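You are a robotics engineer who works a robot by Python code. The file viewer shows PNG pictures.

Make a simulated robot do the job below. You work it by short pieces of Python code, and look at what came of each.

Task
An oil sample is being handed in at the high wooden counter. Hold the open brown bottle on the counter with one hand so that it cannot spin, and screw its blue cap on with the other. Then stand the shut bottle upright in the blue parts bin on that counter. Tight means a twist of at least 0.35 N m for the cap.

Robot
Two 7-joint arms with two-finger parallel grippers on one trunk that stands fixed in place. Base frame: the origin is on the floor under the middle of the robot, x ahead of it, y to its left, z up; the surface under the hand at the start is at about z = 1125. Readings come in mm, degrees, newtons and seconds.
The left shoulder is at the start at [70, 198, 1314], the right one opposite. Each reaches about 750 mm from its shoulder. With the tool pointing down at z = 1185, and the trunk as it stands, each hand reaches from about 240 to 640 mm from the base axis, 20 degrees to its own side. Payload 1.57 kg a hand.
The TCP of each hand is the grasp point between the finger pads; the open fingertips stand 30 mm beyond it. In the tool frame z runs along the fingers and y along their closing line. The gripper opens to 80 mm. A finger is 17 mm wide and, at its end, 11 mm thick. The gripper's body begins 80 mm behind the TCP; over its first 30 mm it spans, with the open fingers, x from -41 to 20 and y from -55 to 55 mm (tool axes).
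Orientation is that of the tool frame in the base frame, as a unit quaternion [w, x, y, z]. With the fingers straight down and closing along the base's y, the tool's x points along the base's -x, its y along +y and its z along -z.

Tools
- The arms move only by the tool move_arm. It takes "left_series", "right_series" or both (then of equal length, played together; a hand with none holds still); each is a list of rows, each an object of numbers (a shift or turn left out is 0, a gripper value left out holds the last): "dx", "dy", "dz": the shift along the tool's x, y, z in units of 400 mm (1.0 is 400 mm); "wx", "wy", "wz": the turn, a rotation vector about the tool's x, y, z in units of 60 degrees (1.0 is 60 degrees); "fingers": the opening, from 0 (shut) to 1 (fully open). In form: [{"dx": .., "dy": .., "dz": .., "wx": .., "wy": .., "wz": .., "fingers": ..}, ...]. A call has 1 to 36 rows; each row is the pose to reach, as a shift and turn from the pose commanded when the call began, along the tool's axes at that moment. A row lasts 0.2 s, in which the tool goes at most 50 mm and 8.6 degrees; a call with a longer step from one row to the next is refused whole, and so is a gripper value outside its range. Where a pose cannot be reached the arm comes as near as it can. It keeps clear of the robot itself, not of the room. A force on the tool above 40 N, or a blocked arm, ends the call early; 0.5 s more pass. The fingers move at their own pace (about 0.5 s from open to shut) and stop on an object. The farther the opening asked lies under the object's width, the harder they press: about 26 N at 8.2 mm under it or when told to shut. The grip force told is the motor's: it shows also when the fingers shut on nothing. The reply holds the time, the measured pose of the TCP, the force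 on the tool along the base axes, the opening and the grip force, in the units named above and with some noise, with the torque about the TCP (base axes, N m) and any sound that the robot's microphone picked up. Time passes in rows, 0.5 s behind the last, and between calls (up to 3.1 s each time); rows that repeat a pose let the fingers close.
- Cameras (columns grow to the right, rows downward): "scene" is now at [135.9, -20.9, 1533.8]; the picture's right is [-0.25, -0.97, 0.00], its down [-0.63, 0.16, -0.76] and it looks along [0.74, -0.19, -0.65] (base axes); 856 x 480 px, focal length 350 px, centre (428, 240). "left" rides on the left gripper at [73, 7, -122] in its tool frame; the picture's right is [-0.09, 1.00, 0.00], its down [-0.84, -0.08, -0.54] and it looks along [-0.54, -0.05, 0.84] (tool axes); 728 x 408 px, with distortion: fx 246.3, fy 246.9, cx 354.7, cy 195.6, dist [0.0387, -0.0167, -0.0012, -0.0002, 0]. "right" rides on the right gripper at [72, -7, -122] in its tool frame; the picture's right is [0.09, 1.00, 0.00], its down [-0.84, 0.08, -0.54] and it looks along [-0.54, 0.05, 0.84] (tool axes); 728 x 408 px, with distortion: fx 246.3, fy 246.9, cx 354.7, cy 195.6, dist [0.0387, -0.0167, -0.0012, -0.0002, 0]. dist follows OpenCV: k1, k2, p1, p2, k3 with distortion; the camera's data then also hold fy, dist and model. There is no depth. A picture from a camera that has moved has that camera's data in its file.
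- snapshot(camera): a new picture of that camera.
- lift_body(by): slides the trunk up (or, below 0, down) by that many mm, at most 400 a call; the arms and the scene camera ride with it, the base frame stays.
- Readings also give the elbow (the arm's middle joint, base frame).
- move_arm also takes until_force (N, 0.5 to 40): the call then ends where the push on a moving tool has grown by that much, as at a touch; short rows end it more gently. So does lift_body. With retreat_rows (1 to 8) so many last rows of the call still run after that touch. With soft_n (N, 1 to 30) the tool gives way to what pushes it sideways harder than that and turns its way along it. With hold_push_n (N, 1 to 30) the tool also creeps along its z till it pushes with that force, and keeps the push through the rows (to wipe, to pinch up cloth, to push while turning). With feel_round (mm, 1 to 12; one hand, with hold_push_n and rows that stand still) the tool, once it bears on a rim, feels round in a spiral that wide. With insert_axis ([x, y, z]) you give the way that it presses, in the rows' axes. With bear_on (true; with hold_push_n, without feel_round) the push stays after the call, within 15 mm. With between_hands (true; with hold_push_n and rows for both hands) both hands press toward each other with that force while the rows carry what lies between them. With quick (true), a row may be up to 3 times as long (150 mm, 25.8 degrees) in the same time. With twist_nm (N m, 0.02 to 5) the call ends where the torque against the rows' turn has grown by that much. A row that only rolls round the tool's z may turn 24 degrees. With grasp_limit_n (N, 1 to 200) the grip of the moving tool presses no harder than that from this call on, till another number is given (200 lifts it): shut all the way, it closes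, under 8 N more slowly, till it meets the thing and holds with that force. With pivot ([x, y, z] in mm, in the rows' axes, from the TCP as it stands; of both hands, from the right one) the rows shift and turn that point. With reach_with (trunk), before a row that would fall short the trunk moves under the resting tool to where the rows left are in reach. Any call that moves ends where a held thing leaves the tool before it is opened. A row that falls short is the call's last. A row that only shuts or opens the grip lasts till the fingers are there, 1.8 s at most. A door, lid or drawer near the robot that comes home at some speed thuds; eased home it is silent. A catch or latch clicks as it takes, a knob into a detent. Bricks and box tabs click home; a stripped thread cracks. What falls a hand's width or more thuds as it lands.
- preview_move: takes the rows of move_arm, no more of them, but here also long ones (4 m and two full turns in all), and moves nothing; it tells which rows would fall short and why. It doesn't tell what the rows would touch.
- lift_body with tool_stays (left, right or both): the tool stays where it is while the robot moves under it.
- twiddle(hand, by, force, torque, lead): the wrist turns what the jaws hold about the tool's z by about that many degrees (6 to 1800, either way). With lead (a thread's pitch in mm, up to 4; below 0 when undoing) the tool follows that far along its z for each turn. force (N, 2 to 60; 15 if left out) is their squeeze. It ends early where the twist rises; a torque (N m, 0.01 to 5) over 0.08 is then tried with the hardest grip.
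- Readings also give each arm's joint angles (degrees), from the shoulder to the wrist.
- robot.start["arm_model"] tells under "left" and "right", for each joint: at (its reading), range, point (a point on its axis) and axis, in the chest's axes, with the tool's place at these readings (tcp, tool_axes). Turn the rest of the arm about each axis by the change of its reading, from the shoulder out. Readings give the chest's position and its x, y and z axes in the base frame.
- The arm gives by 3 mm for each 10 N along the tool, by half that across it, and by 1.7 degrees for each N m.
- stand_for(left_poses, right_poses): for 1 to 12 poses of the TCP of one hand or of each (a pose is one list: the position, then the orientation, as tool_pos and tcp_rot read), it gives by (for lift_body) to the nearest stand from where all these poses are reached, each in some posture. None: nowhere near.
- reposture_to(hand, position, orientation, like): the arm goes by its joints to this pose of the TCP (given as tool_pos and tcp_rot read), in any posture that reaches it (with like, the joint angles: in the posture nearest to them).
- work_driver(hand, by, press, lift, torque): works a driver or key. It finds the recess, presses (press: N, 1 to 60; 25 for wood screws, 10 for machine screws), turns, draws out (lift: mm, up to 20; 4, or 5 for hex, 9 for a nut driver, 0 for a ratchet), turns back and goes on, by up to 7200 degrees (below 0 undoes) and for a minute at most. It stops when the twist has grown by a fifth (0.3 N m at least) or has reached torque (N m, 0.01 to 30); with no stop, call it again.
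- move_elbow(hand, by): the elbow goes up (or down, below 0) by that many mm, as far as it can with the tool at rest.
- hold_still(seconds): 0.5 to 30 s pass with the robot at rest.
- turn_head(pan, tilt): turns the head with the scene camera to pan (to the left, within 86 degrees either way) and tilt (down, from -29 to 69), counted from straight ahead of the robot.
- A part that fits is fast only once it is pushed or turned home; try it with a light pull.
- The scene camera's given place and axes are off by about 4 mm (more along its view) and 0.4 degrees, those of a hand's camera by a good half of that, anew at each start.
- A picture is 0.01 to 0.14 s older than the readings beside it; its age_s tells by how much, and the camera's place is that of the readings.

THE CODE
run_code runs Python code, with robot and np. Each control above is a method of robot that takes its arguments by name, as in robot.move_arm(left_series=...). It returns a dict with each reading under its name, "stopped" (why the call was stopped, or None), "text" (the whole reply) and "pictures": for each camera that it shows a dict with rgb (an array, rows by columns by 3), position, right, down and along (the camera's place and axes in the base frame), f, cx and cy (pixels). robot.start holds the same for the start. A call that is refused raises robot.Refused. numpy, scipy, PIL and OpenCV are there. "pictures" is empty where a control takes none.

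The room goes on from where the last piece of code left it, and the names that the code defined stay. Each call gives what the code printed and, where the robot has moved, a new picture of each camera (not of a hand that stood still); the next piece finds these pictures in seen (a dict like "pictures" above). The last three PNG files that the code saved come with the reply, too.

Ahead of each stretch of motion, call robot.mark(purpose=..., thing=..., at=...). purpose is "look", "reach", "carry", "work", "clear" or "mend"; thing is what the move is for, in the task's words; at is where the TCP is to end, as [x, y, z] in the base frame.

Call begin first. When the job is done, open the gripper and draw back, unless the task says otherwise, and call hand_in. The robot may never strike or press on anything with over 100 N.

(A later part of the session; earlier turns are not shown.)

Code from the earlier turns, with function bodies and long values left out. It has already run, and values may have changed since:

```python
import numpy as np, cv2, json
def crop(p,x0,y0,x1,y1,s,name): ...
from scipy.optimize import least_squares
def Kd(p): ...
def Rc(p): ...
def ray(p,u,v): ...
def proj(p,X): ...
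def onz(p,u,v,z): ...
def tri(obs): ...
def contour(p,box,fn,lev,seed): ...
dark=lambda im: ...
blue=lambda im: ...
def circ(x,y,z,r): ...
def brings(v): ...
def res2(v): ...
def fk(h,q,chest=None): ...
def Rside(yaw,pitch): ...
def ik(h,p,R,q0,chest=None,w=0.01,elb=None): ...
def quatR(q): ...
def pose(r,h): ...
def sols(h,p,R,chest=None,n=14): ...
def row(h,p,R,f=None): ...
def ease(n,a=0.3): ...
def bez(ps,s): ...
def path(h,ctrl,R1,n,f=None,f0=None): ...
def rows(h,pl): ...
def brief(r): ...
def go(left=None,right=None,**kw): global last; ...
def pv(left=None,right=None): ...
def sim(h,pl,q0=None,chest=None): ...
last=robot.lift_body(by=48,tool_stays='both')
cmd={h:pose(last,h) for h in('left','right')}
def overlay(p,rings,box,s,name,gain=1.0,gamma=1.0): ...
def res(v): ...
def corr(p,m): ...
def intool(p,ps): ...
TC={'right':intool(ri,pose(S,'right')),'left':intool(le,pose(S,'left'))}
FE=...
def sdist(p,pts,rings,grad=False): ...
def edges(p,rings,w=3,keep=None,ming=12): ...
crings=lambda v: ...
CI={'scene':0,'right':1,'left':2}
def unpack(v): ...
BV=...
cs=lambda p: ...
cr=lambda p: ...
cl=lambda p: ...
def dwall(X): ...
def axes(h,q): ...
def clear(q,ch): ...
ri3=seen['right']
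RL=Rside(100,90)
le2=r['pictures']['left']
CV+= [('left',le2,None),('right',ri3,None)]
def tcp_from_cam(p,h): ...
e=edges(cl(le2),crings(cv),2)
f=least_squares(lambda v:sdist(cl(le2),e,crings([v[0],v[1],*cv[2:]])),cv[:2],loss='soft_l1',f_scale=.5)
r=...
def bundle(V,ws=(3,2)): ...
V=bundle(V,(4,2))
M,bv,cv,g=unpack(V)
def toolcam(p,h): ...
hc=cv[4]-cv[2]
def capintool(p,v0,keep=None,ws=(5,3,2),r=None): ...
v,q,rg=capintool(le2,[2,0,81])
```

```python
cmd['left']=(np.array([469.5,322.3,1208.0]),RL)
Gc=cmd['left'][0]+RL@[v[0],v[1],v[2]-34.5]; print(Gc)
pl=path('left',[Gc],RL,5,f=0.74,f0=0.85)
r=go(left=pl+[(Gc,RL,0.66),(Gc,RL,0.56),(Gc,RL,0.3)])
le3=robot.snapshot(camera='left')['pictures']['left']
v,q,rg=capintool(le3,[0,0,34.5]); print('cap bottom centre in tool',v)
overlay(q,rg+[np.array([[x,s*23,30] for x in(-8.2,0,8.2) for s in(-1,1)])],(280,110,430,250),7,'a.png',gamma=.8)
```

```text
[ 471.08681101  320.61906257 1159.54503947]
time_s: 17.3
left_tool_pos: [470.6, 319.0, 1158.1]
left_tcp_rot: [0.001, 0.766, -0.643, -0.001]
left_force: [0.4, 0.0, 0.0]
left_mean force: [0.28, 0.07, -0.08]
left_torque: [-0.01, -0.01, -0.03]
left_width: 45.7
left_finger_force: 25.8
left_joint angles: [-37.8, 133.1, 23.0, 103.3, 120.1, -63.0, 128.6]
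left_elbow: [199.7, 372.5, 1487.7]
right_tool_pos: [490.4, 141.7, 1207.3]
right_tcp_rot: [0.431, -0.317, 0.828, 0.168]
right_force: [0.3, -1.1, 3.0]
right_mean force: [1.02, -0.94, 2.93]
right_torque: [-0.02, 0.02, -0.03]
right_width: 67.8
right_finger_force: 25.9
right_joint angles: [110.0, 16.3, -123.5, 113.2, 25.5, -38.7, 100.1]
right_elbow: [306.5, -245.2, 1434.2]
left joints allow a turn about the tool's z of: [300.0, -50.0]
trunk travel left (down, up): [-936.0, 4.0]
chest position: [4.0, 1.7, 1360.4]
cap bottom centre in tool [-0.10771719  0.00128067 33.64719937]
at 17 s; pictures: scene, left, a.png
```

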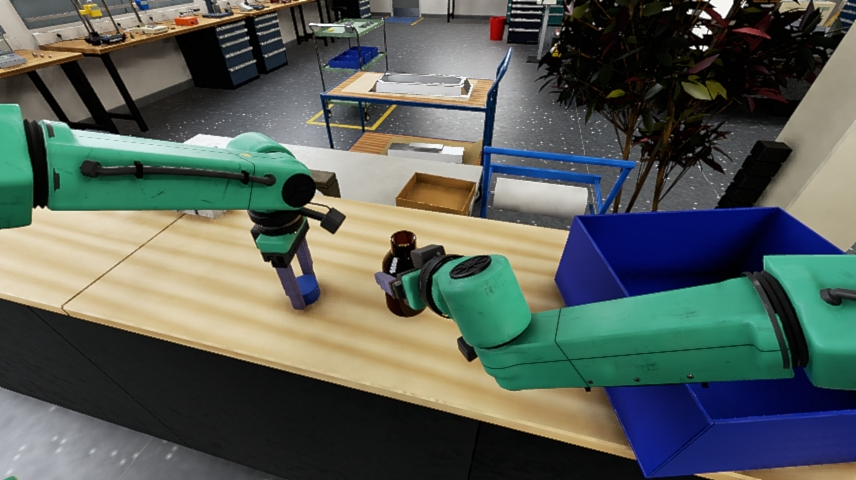

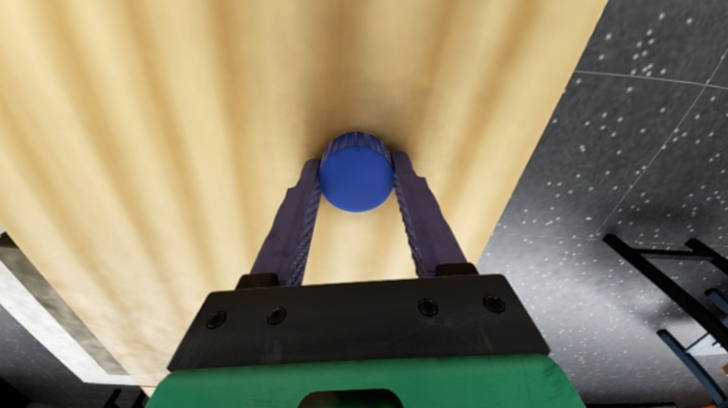

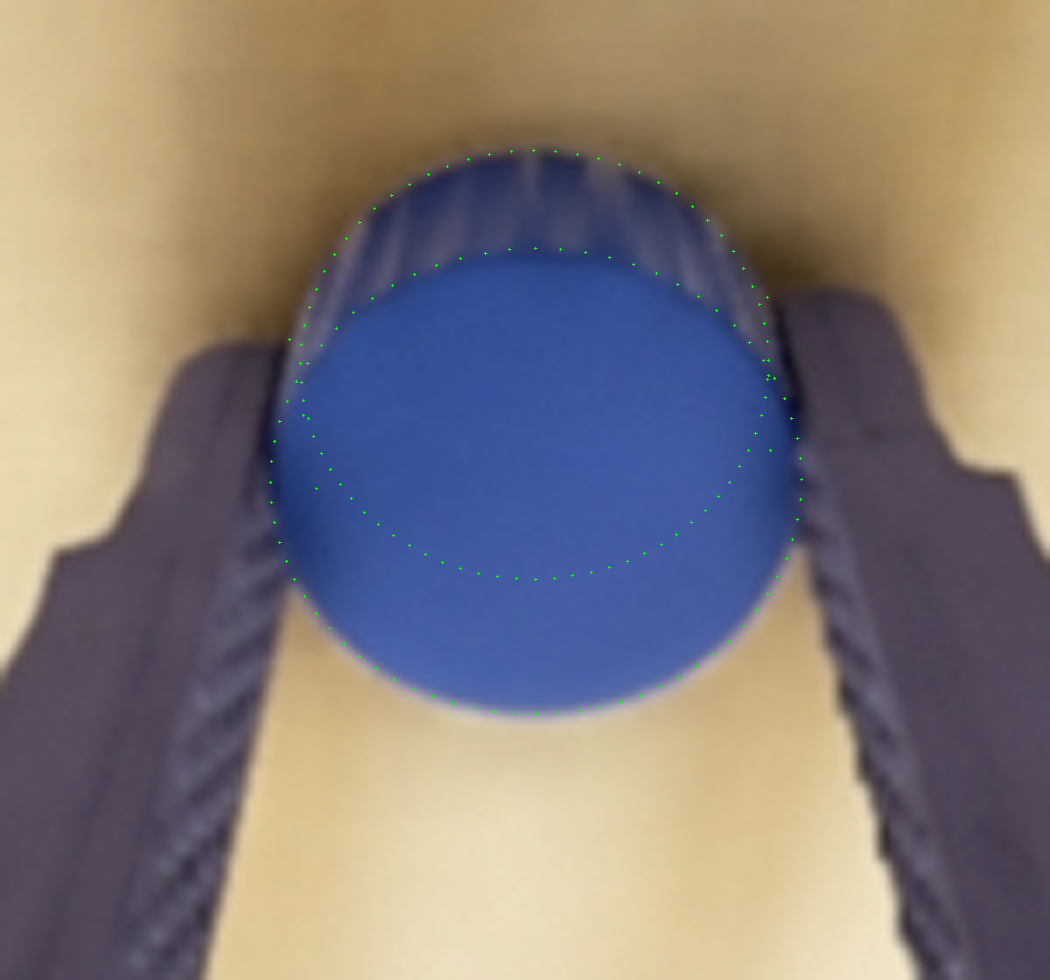

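```python
capT=v.copy()
robot.mark(purpose="carry",thing="blue cap",at=[501,151,1280])
cmd['left']=(np.array([470.8,319.5,1158.6]),RL)
RL=Rside(105,90)
pl=path('left',[[470,319,1300],[478,285,1345],[501,151.5,1322]],RL,13)
r=pv(left=pl)
if 'every row is in reach' in r['text']: r=go(left=pl)
le4=robot.snapshot(camera='left')['pictures']['left']; ri4=robot.snapshot(camera='right')['pictures']['right']; sc5=robot.snapshot(camera='scene')['pictures']['scene']
overlay(cl(le4),brings(bv),(270,50,450,230),6,'a.png',gamma=.7)
overlay(cs(sc5),brings(bv),(350,180,470,320),7,'b.png',gamma=.7)
```

```text
every row is in reach
time_s: 20.4
left_tool_pos: [499.7, 152.6, 1323.2]
left_tcp_rot: [0.001, 0.794, -0.608, -0.001]
left_force: [0.0, 0.5, -0.2]
left_torque: [0.04, 0.02, -0.02]
left_width: 45.7
left_finger_force: 26.0
left_joint angles: [-52.2, 146.4, 71.6, 87.0, 120.5, -95.7, 154.9]
left_elbow: [249.9, 315.3, 1490.1]
right_tool_pos: [490.3, 141.7, 1207.3]
right_tcp_rot: [0.431, -0.317, 0.828, 0.168]
right_force: [0.2, -0.2, 2.4]
right_torque: [-0.04, -0.01, -0.03]
right_width: 67.8
right_finger_force: 26.2
right_joint angles: [109.8, 16.2, -123.5, 113.2, 25.3, -38.8, 100.2]
right_elbow: [310.0, -247.8, 1432.3]
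left joints allow a turn about the tool's z of: [330.0, -10.0]
trunk travel left (down, up): [-936.0, 4.0]
chest position: [3.3, -0.1, 1361.3]
at 20 s; pictures: scene, left, a.png, b.png
```

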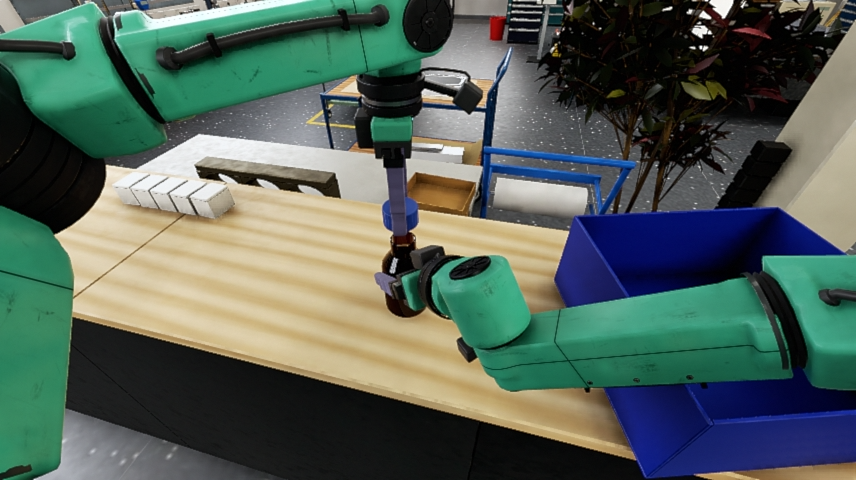

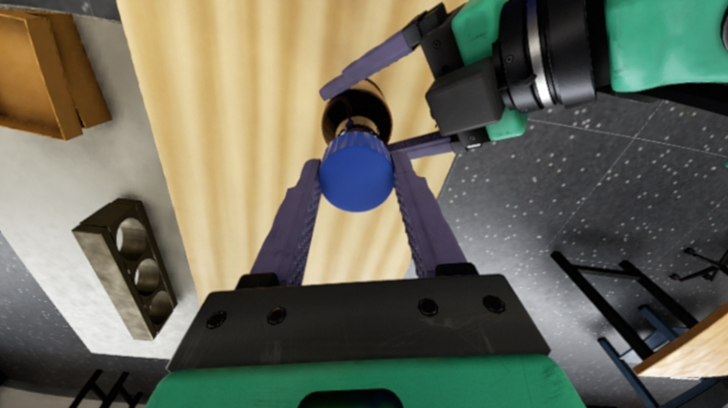

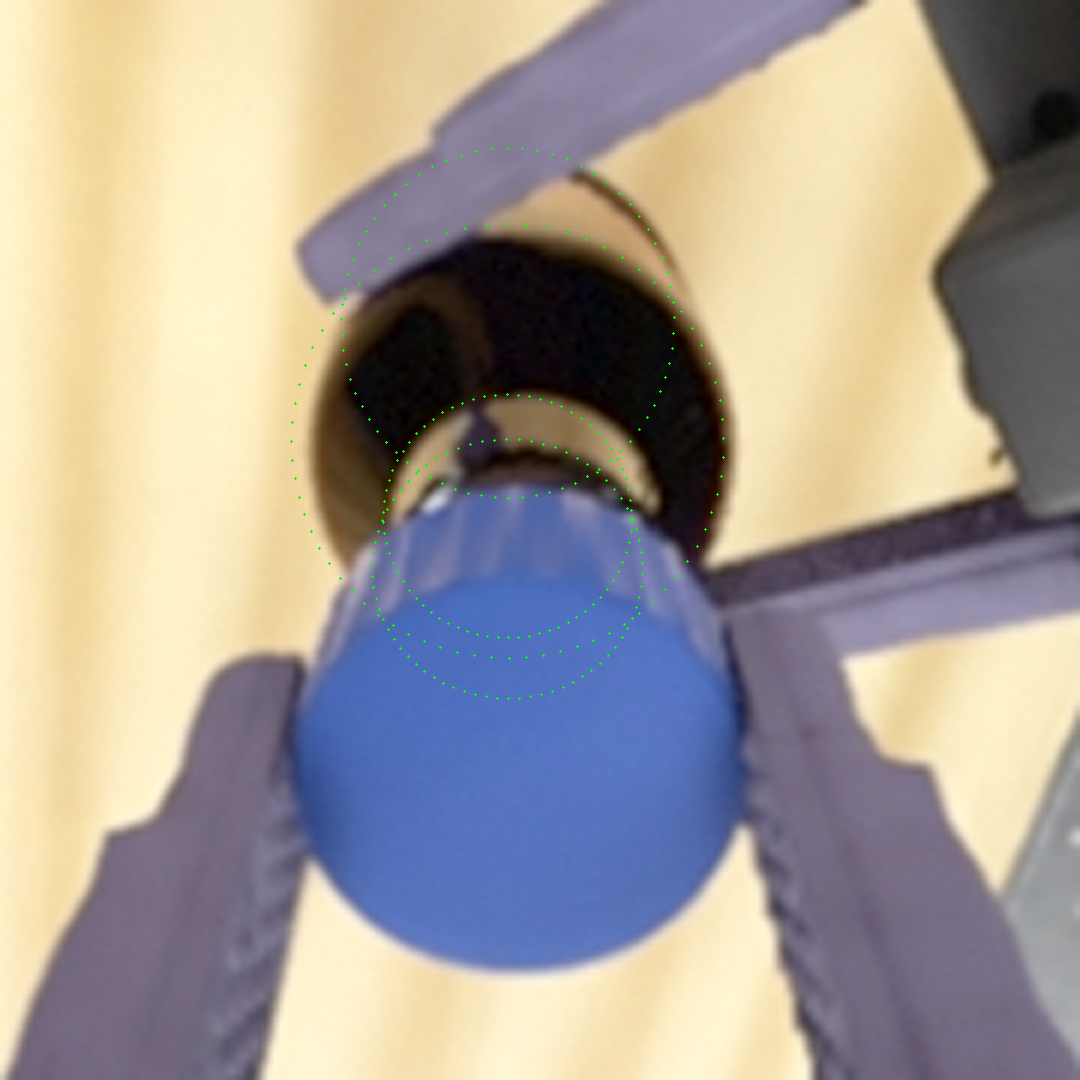

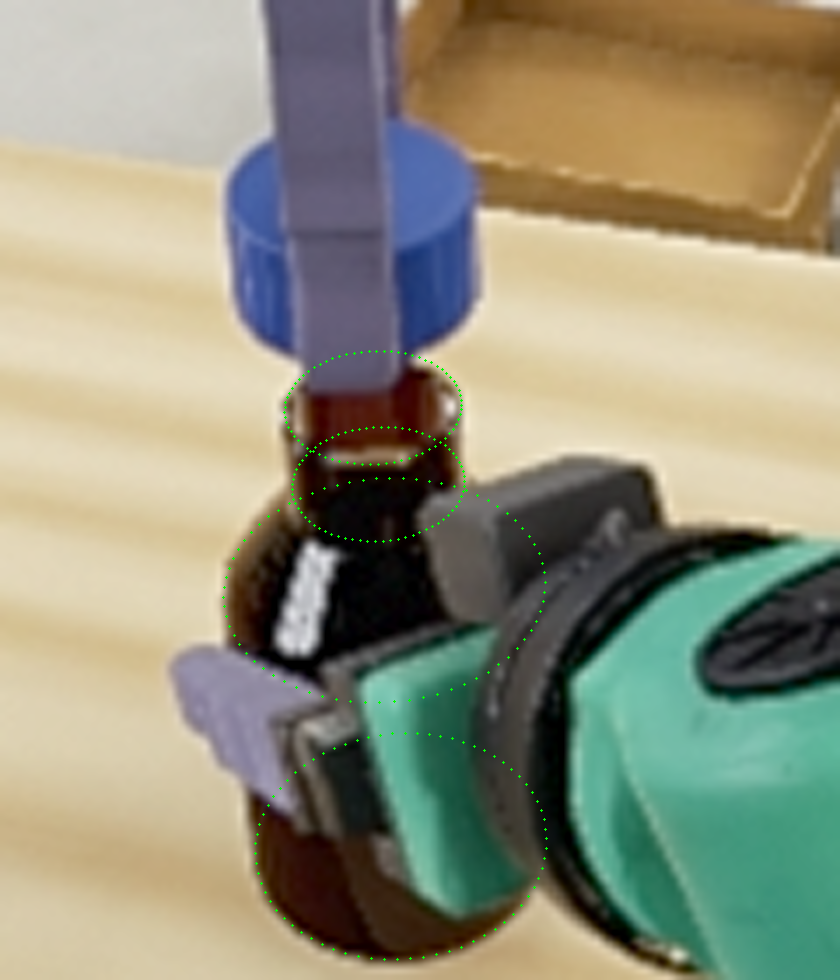

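```python
pL=pose(last,'left')[0]; print('tcp by cam',tcp_from_cam(le4,'left')[0])
v,q,rg=capintool(le4,capT,keep=lambda p:p[:,1]>150); print('cap in tool',v)
# left view: hand-picked outline points on known circles, in the tool frame
def fitc(q,pts,z,r=None):
    X=np.array([onz(q,270+u/6,50+w/6,z) for u,w in pts])[:,:2]
    f=least_squares(lambda a:np.linalg.norm(X-a[:2],axis=1)-(a[2] if r is None else r),[0,0,20]);return f.x.round(1),f.fun.round(1)
zt=pL[2]
print('shoulder',fitc(q,[(313,450),(318,390),(335,335),(325,520),(350,568),(735,440),(728,380),(728,510),(710,560)],zt-1211))
print('neck foot',fitc(q,[(388,500),(400,462),(430,425),(480,400),(525,394),(570,402),(615,425),(648,462),(661,500)],zt-1240))
print('mouth',fitc(q,[(430,488),(470,460),(525,448),(575,457),(620,482),(645,510)],zt-1261))
# scene view
s5=cs(sc5)
c=np.array([pL[0],pL[1]]); zb=pL[2]-capT[2]
mk=lambda a:[circ(a[0],a[1],zb,cv[3]),circ(a[0],a[1],zb+hc,cv[3])]
for w in(3,2):
    e=edges(s5,mk(c),w,lambda p:(p[:,0]<387.5)|(p[:,0]>409)); c=least_squares(lambda a:sdist(s5,e,mk(a)),c,loss='soft_l1',f_scale=.5).x
b=bv[:2].copy()
for w in(3,2):
    e=edges(s5,brings(np.r_[b,bv[2:]]),w,lambda p:(p[:,1]>233)&(p[:,1]<248)); b=least_squares(lambda a:sdist(s5,e,brings(np.r_[a,bv[2:]])),b,loss='soft_l1',f_scale=.5).x
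print('scene cap',c,'neck',b,'in tool',RL.T@np.r_[b-c,0])
# right view: tilt
r4=cr(ri4)
def tb(a): return [g_+np.outer(g_[:,2]-1196,[a[2],a[3],0])*np.pi/180 for g_ in brings(np.r_[a[:2],bv[2:]])]
a=np.r_[bv[:2],0,0]
for w in(5,3):
    e=edges(r4,tb(a),w,lambda p:(p[:,1]<145)|(p[:,1]>245)); a=least_squares(lambda a:np.r_[sdist(r4,e,tb(a)),a[2:]*2],a,loss='soft_l1',f_scale=.5).x
print('right view bottle',a)
overlay(r4,tb(a),(250,5,460,295),4,'b.png',gamma=.6)
# nearest corner of the right gripper's block
print(tri([(cl(le4),270+933/6,50+275/6),(s5,350+570/7,180+458/7)]))
```

```text
tcp by cam [ 500.03967769  152.3797311  1321.81799861]
cap in tool [ 0.72450853  0.13622521 32.59068786]
shoulder (array([ 1.8,  1.6, 34.3]), array([-0.4, -0. ,  0.8, -0.2, -0.2, -0.6, -0.2, -0. ,  0.8]))
neck foot (array([-0.2,  1. , 20.4]), array([-0.3,  0.2,  0.3, -0. , -0.1, -0.2,  0. ,  0.2, -0. ]))
mouth (array([ 0.7,  1.4, 18.3]), array([-0.1,  0.1,  0.1, -0.1, -0. ,  0. ]))
scene cap [500.18395536 151.4822622 ] neck [500.90933077 150.41462574] in tool [ 1.2189986 -0.4243342 -0.       ]
right view bottle [499.17697655 150.5725158   -0.94846366  -0.83342101]
(array([ 466.3,  101.3, 1286.1]), [0.3, 0.3])
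at 20 s; pictures: b.png
```

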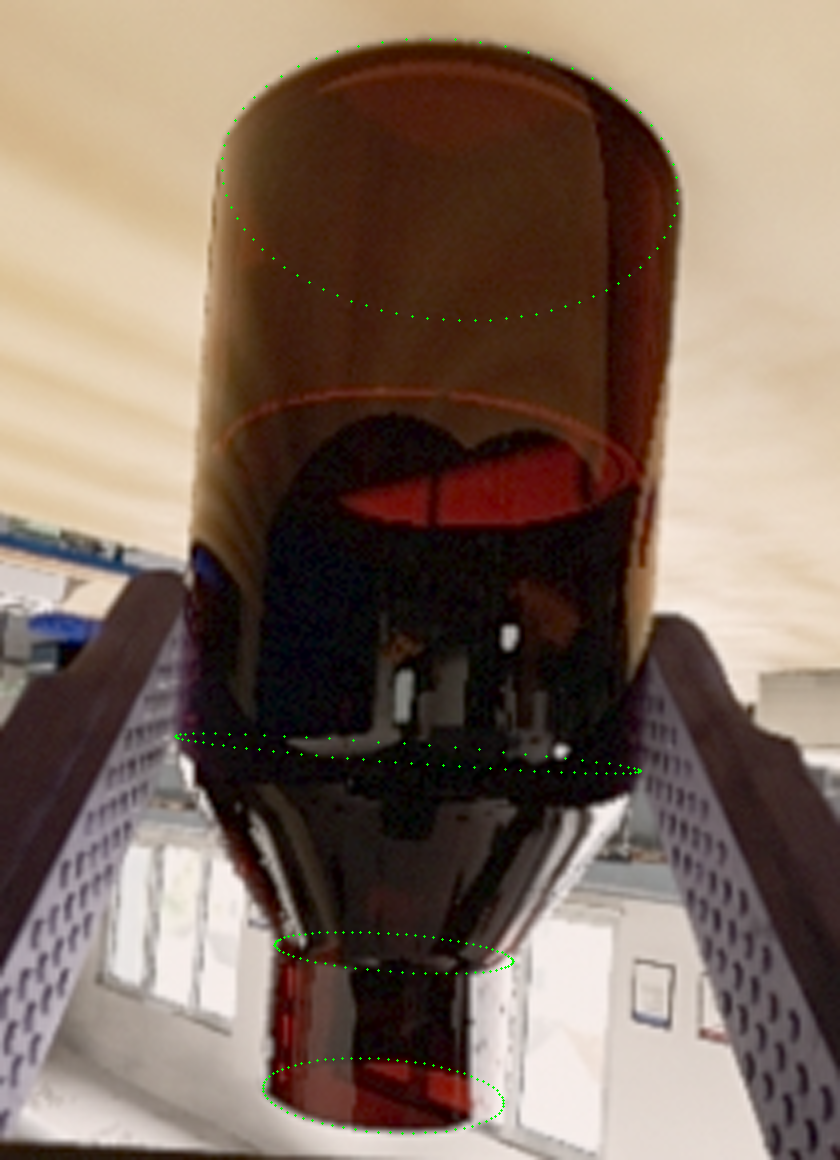

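```python
cmd['left']=(np.array([500.0,152.3,1322.5]),RL)
p0=cmd['left'][0]
ds=[5,10,15,20,24,27,30,33,36,38,40,42,43.5,45,46.5,48,49.5,51,52.5]
pl=[(p0+RL@[1.1*min(1,d/15),1.3*min(1,d/15),d],RL) for d in ds]
r=go(left=pl,until_force=3)
le5=robot.snapshot(camera='left')['pictures']['left']; ri5=robot.snapshot(camera='right')['pictures']['right']; sc6=robot.snapshot(camera='scene')['pictures']['scene']
overlay(le5,[],(270,80,450,230),5,'a.png',gamma=.7)
overlay(ri5,[],(270,190,430,300),7,'b.png',gamma=.6)
overlay(sc6,[],(350,190,470,320),7,'c.png',gamma=.7)
```

```text
time_s: 22.5
left_tool_pos: [498.4, 149.9, 1293.6]
left_tcp_rot: [0.001, 0.794, -0.608, -0.001]
left_force: [0.6, 0.5, 0.3]
left_torque: [0.02, 0.01, -0.01]
left_width: 45.7
left_finger_force: 25.5
left_joint angles: [-53.5, 145.1, 69.4, 91.1, 119.3, -91.5, 156.2]
left_elbow: [251.6, 318.6, 1484.7]
right_tool_pos: [490.3, 141.7, 1207.3]
right_tcp_rot: [0.431, -0.317, 0.828, 0.168]
right_force: [0.0, -0.9, 0.2]
right_torque: [0.02, -0.02, -0.03]
right_width: 67.8
right_finger_force: 25.8
right_joint angles: [109.9, 16.2, -123.5, 113.2, 25.4, -38.7, 100.1]
right_elbow: [310.0, -247.8, 1432.3]
left joints allow a turn about the tool's z of: [330.0, -10.0]
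trunk travel left (down, up): [-936.0, 4.0]
chest position: [3.3, -0.1, 1361.2]
stopped in row 8 (left hand): the force on the tool changed by as much as was asked; the commanded pose now lies on the row's line, as far along as the tool got
at 22 s; pictures: scene, left, a.png, b.png, c.png
```

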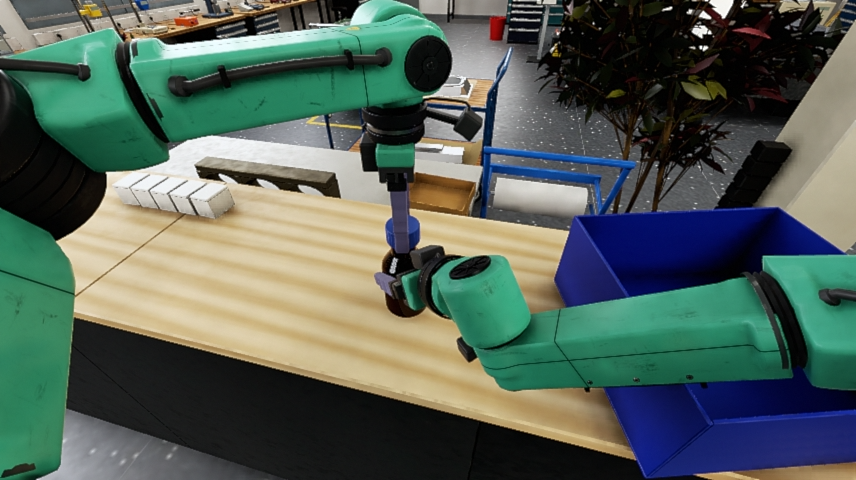

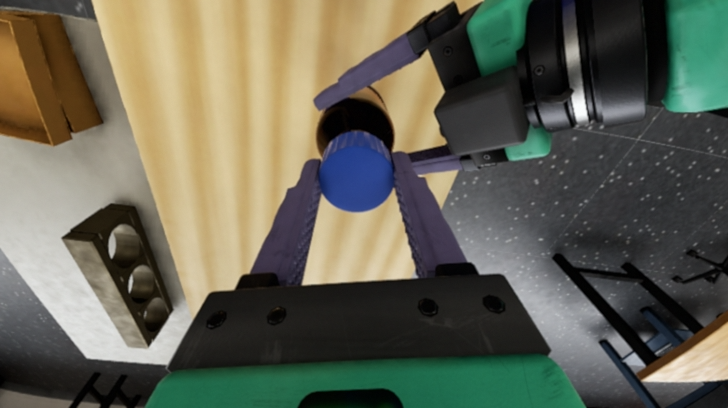

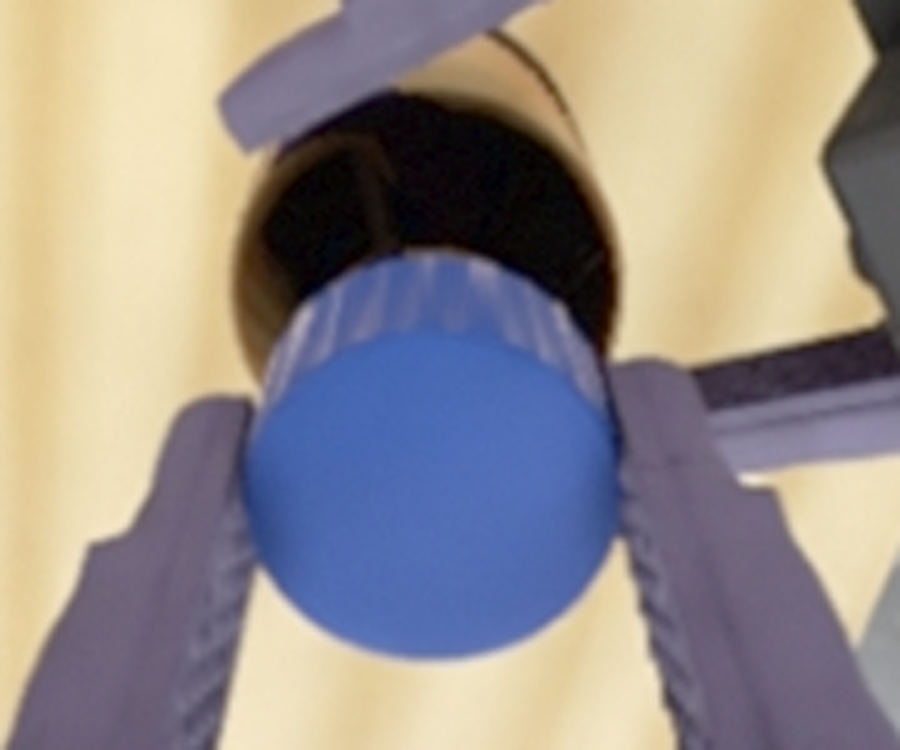

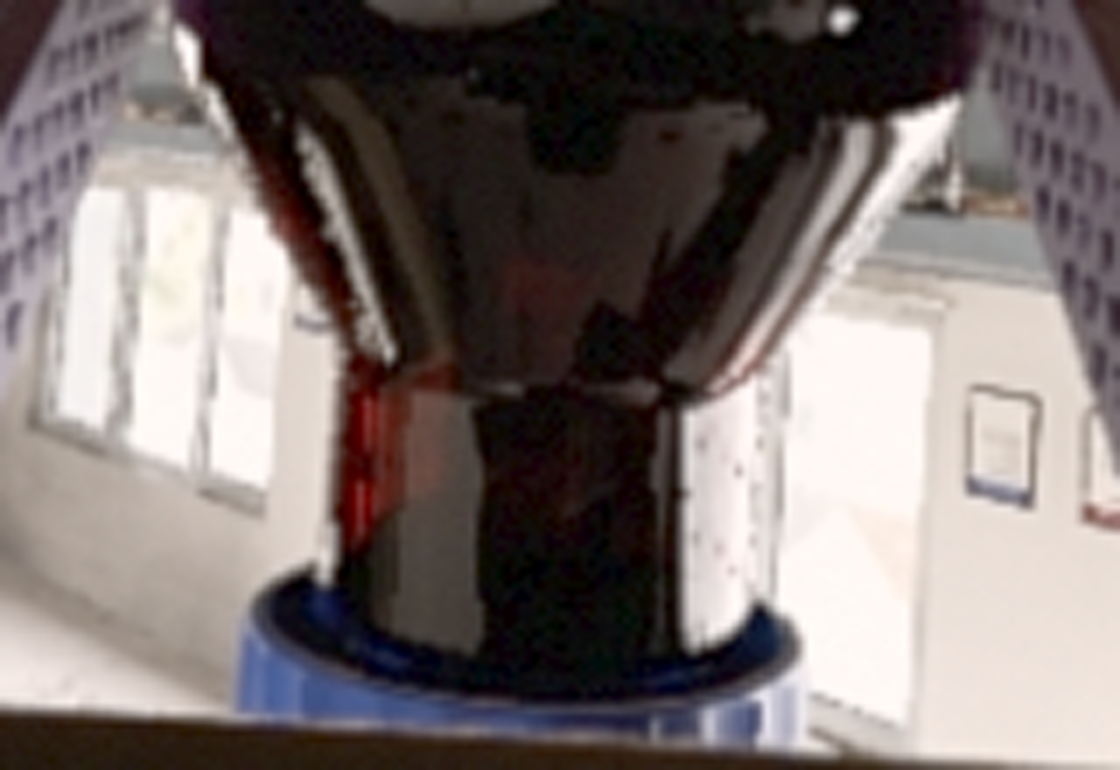

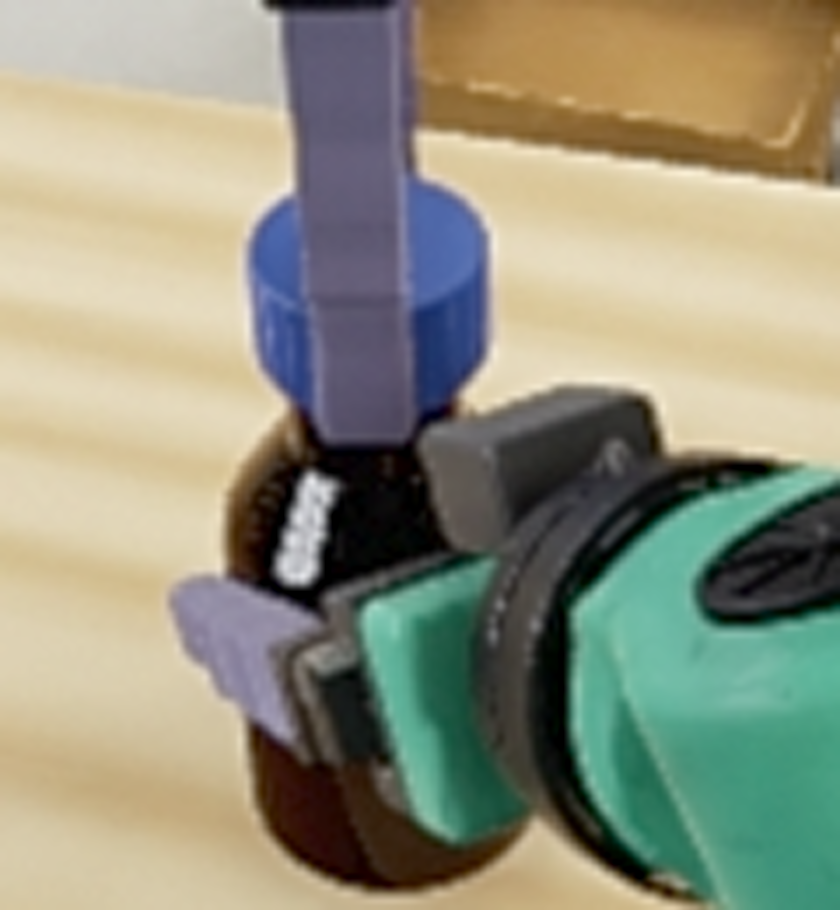

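```python
pL=pose(last,'left')[0]; print('tcp by cam',tcp_from_cam(le5,'left')[0])
v,q,rg=capintool(le5,capT,keep=lambda p:(p[:,1]>185)|(p[:,1]<150)); print('cap in tool',v)
def fitc2(q,pts,z,o,s,r=None):
    X=np.array([onz(q,o[0]+u/s,o[1]+w/s,z) for u,w in pts])[:,:2]
    f=least_squares(lambda a:np.linalg.norm(X-a[:2],axis=1)-(a[2] if r is None else r),[0,0,20]);return f.x.round(1),f.fun.round(1)
print('shoulder',fitc2(q,[(231,285),(236,235),(250,190),(240,345),(258,385),(622,280),(616,230),(617,335)],pL[2]-1211,(270,80),5))
s5=cs(sc6); c=pL[:2].copy(); zb=pL[2]-capT[2]
for w in(3,2):
    e=edges(s5,mk(c),w,lambda p:((p[:,0]<390.5)|(p[:,0]>411))&(p[:,1]<246)); c=least_squares(lambda a:sdist(s5,e,mk(a)),c,loss='soft_l1',f_scale=.5).x
print('scene cap',c,'neck',b,'diff',b-c, sc6['position'],sc5['position'])
r5=cr(ri5)
def lat(u,w):
    o,d=ray(r5,270+u/7,190+w/7); return np.arctan2(d[1],d[0])
D=np.linalg.norm(r5['position'][:2]-[499,150.5])
for n,(a1,a2) in dict(cap=(lat(241,660),lat(803,680)),neck=(lat(316,550),lat(765,580))).items(): print(n,np.degrees((a1+a2)/2),(a1+a2)/2*D,2*D*np.sin((a2-a1)/2))
overlay(ri5,[],(298,240,392,297),14,'a.png',gamma=.5)
overlay(ri5,[],(298,240,392,297),14,'b.png',gamma=2)
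overlay(ri4,[],(298,240,392,297),14,'c.png',gamma=2)
```

```text
tcp by cam [ 499.47678181  150.05300768 1294.23941319]
cap in tool [ 0.8001302   0.09086444 32.47280945]
shoulder (array([-0.1, -0.7, 34.1]), array([-0.4, -0.2,  0.4, -0.1,  0.2, -0.2, -0. ,  0.2]))
scene cap [499.7801446  149.54033864] neck [500.90933077 150.41462574] diff [1.12918617 0.8742871 ] [ 138.    21.3 1581.8] [ 138.    21.3 1581.9]
cap 43.86077594991775 114.88049531945578 47.472180185324774
neck 44.19228722198657 115.74879229584158 38.33020223836153
at 22 s; pictures: a.png, b.png, c.png
```

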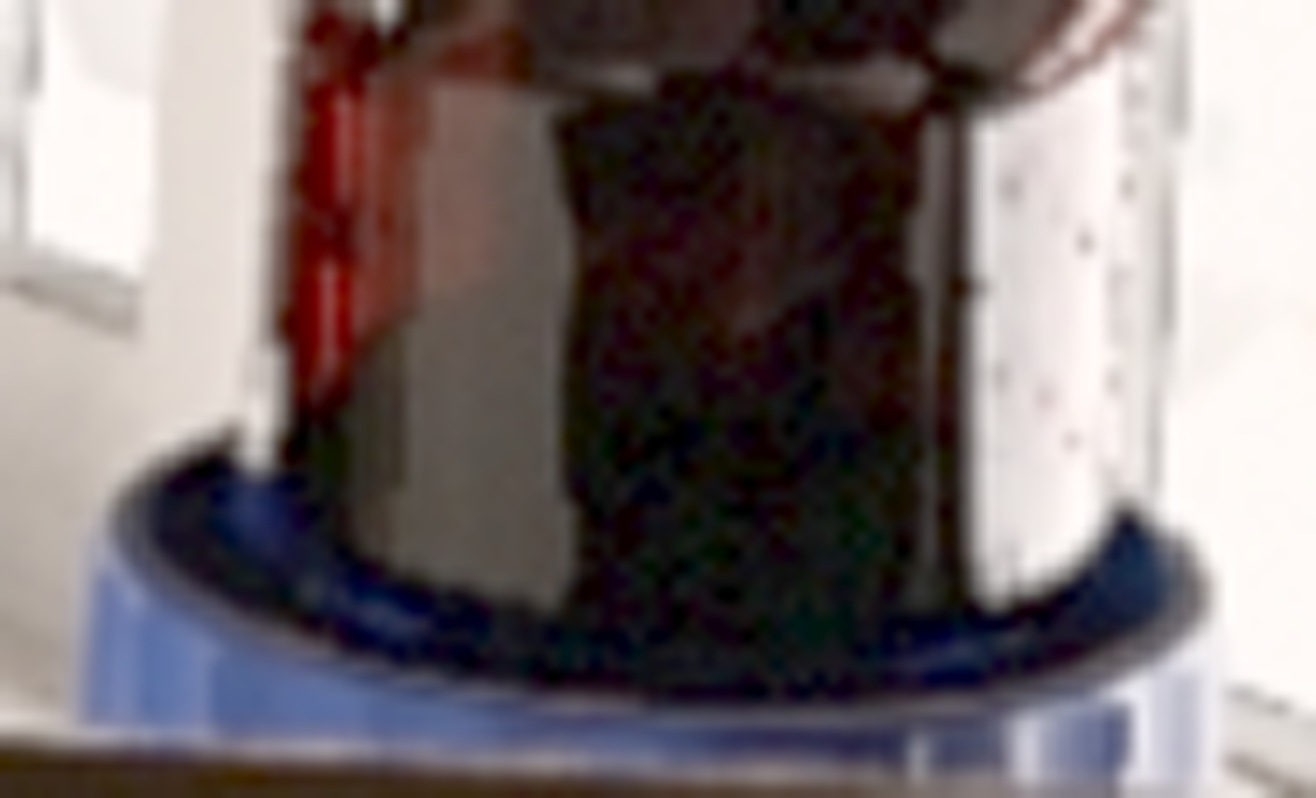

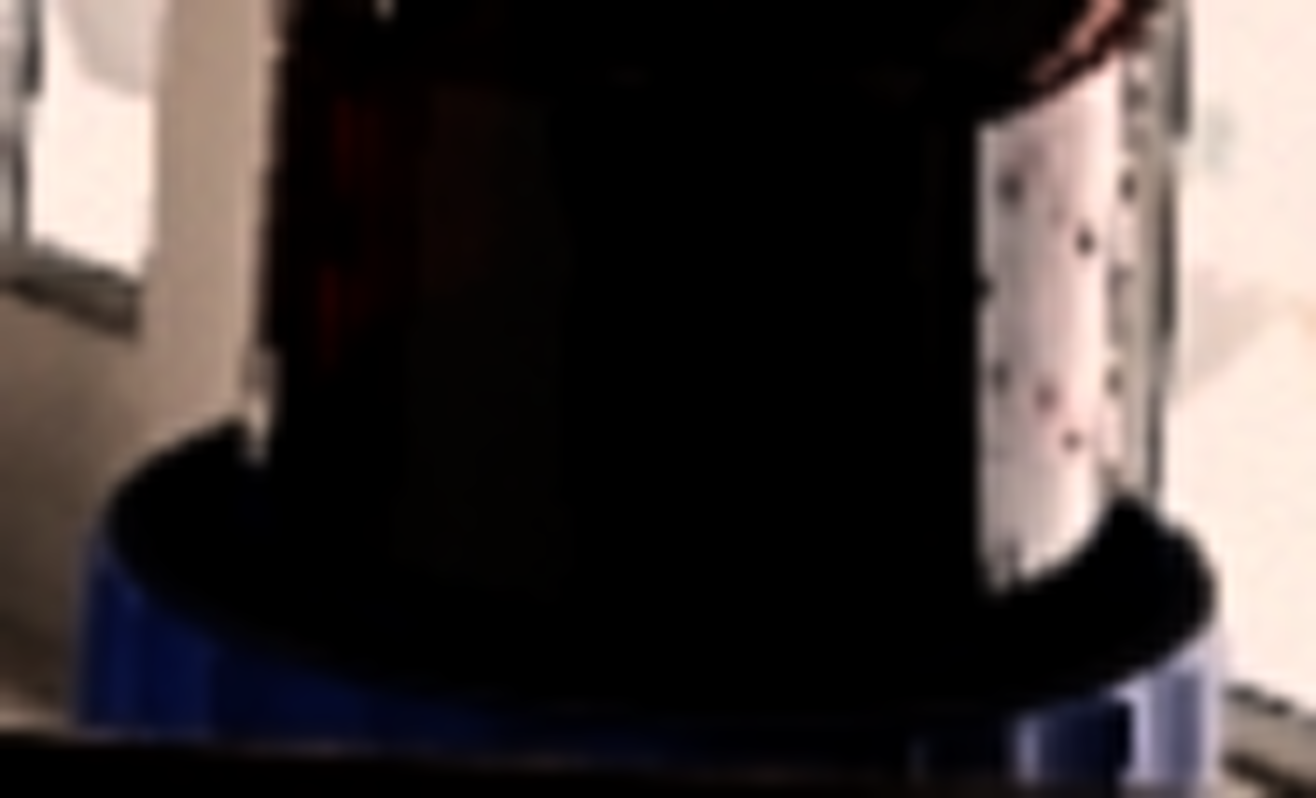

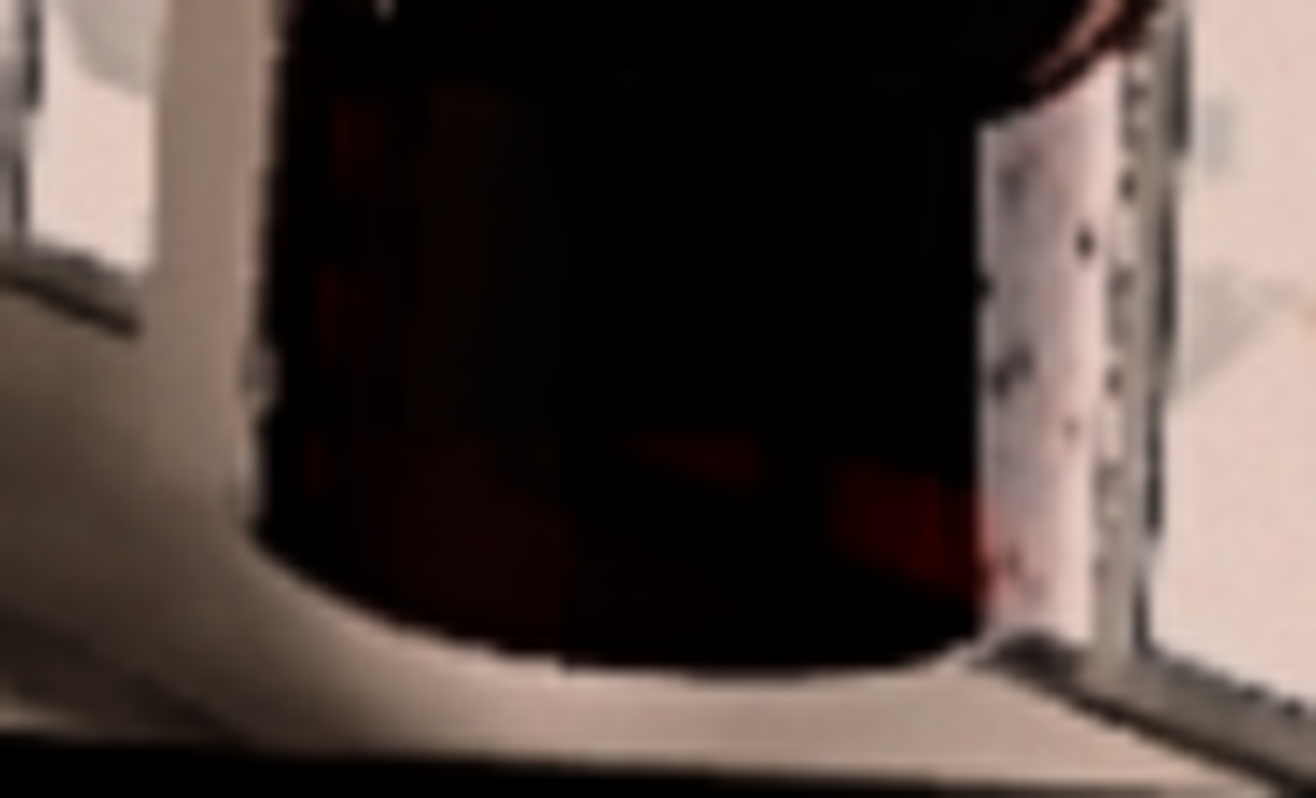

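```python
robot.mark(purpose="carry",thing="blue cap",at=[499,151,1280])
cmd['left']=(pose(last,'left')[0],RL); p0=cmd['left'][0]
pl=[(p0+[0.4,0.9,-d],RL) for d in [0,0.7,1.7,3,4.5,6,7.5,9,10.5,12,13.5,15,16.5,18,19.5,21,22.5]]
r=go(left=pl,until_force=6)
def look():
    global le5,ri5,sc6
    le5=robot.snapshot(camera='left')['pictures']['left']; ri5=robot.snapshot(camera='right')['pictures']['right']; sc6=robot.snapshot(camera='scene')['pictures']['scene']
    overlay(le5,[],(270,80,450,230),5,'a.png',gamma=.7)
    overlay(ri5,[],(270,190,430,300),7,'b.png',gamma=.6)
    overlay(sc6,[],(350,190,470,320),7,'c.png',gamma=.7)
look()
```

```text
time_s: 26.1
left_tool_pos: [498.1, 152.5, 1278.4]
left_tcp_rot: [0.001, 0.794, -0.608, -0.001]
left_force: [-0.9, -0.2, 0.2]
left_torque: [0.01, 0.01, 0.0]
left_width: 45.7
left_finger_force: 25.4
left_joint angles: [-54.3, 144.6, 67.9, 92.7, 118.3, -89.2, 156.5]
left_elbow: [255.6, 320.2, 1480.9]
right_tool_pos: [490.5, 141.9, 1207.4]
right_tcp_rot: [0.432, -0.317, 0.828, 0.167]
right_force: [0.1, -0.9, 0.8]
right_torque: [-0.04, 0.02, 0.02]
right_width: 67.8
right_finger_force: 25.5
right_joint angles: [109.9, 16.2, -123.5, 113.1, 25.6, -38.6, 100.0]
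right_elbow: [310.0, -247.8, 1432.3]
left joints allow a turn about the tool's z of: [330.0, -10.0]
trunk travel left (down, up): [-936.0, 4.0]
chest position: [3.1, 0.0, 1361.2]
stopped in row 16 (left hand): the force on the tool changed by as much as was asked; the commanded pose now lies on the row's line, as far along as the tool got
at 26 s; pictures: scene, left, a.png, b.png, c.png
```

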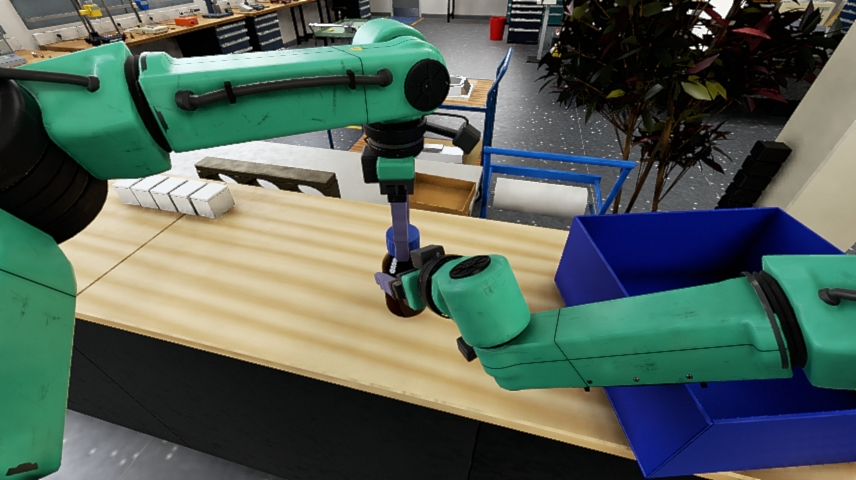

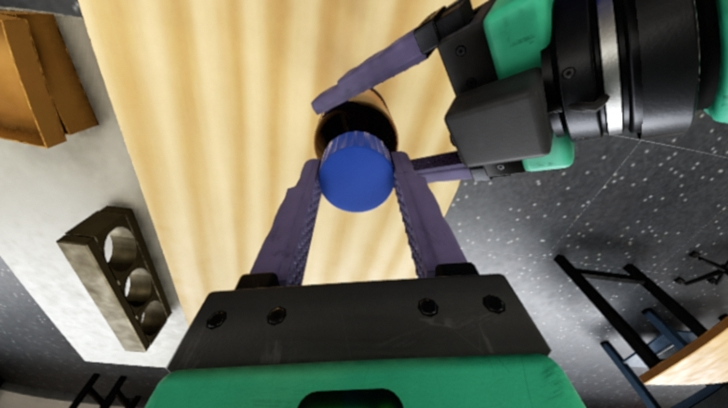

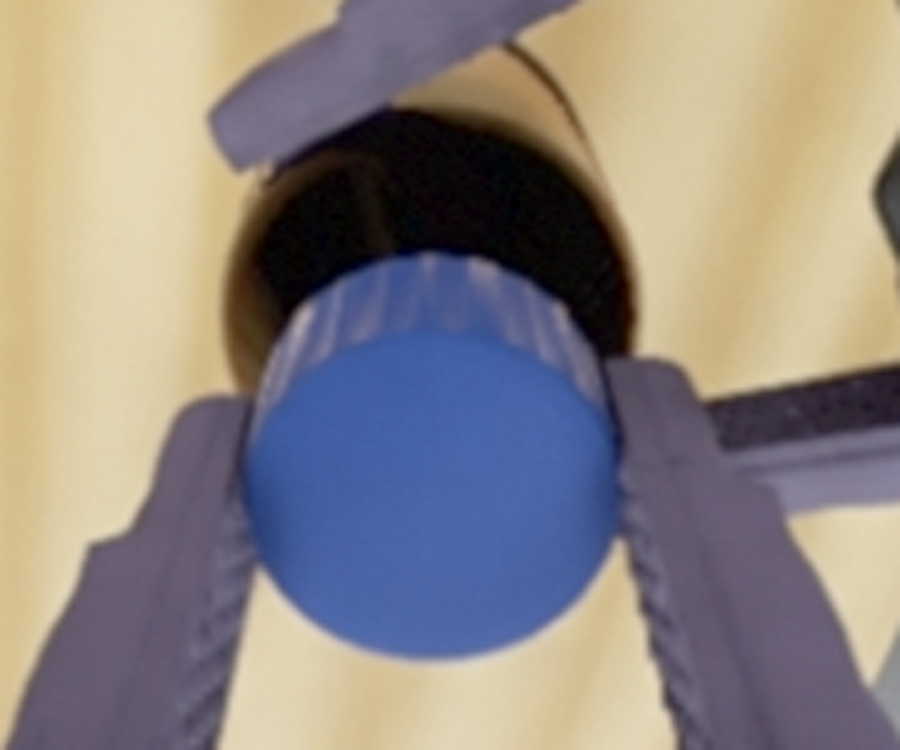

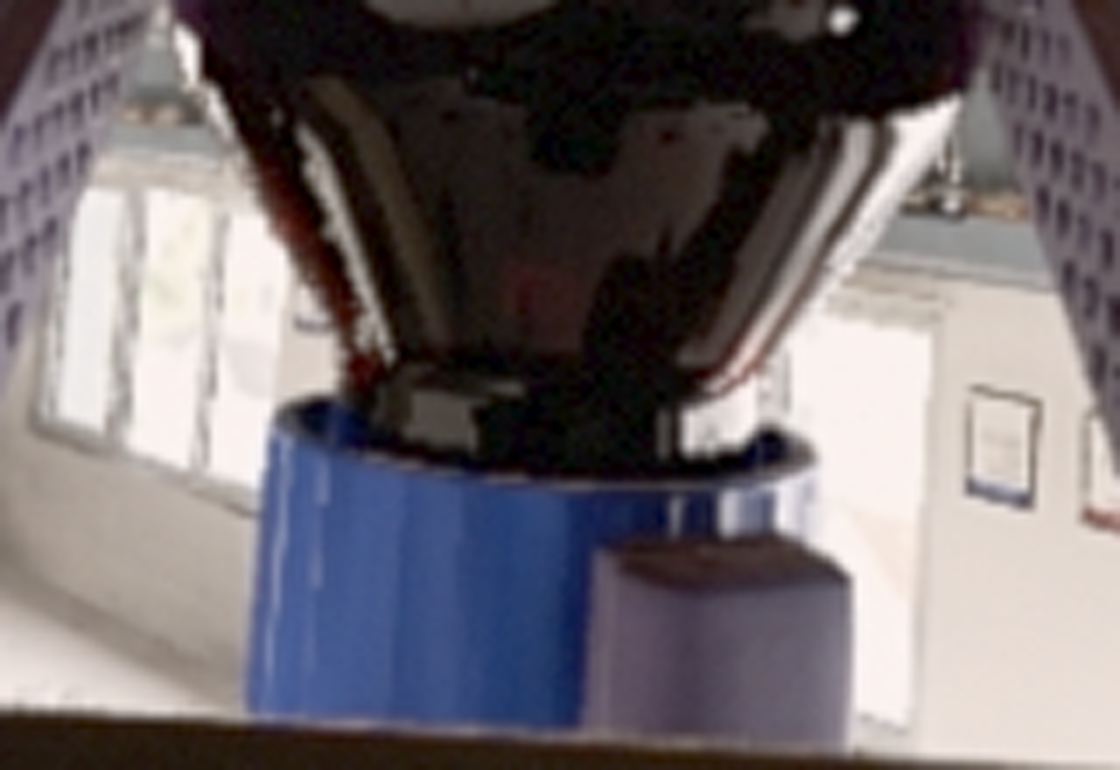

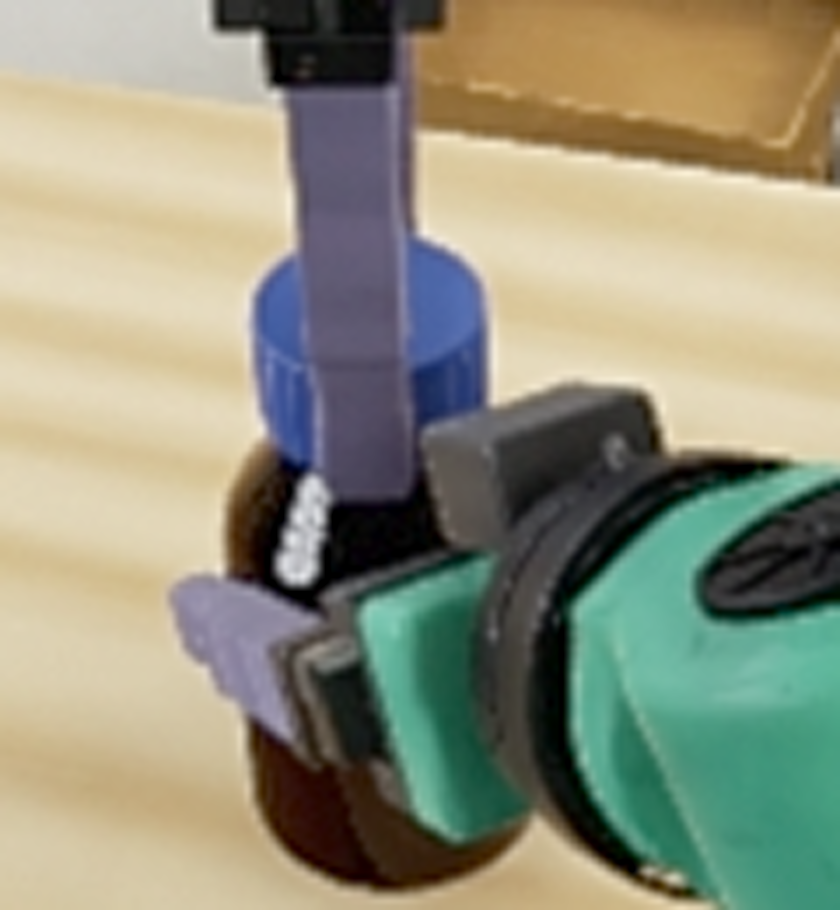

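```python
robot.mark(purpose="work",thing="blue cap",at=[498,152,1275])
ang=[5]+list(range(15,316,10))
rs=[{'wz':a/60} for a in ang]
r=robot.preview_move(left_series=rs); print(r['text'])
def yaw(r): 
    R=pose(r,'left')[1]; return np.degrees(np.arctan2(-R[1,0],-R[0,0]))
if 'every row is in reach' in r['text']:
    last=robot.move_arm(left_series=rs,hold_push_n=5,twist_nm=0.22); brief(last); print('turned',(105-yaw(last))%360)
    look()
```

```text
every row is in reach
time_s: 33.0
left_tool_pos: [499.4, 151.3, 1274.1]
left_tcp_rot: [0.0, 0.966, -0.258, 0.0]
left_force: [-0.2, -0.4, 4.9]
left_torque: [0.01, 0.17, 0.06]
left_width: 45.7
left_finger_force: 26.0
left_joint angles: [-66.5, 141.0, 83.2, 94.0, 108.6, -96.7, -154.8]
left_elbow: [263.9, 333.0, 1444.6]
right_tool_pos: [490.4, 141.9, 1207.3]
right_tcp_rot: [0.432, -0.316, 0.828, 0.166]
right_force: [0.3, 0.1, -0.3]
right_torque: [-0.04, -0.03, -0.02]
right_width: 67.8
right_finger_force: 25.4
right_joint angles: [109.8, 16.1, -123.5, 112.9, 25.4, -38.7, 100.1]
right_elbow: [305.4, -248.2, 1431.6]
left joints allow a turn about the tool's z of: [10.0, -330.0]
trunk travel left (down, up): [-936.0, 4.0]
chest position: [4.1, -0.1, 1362.9]
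turned 314.90712950637896
at 33 s; pictures: scene, left, a.png, b.png, c.png
```

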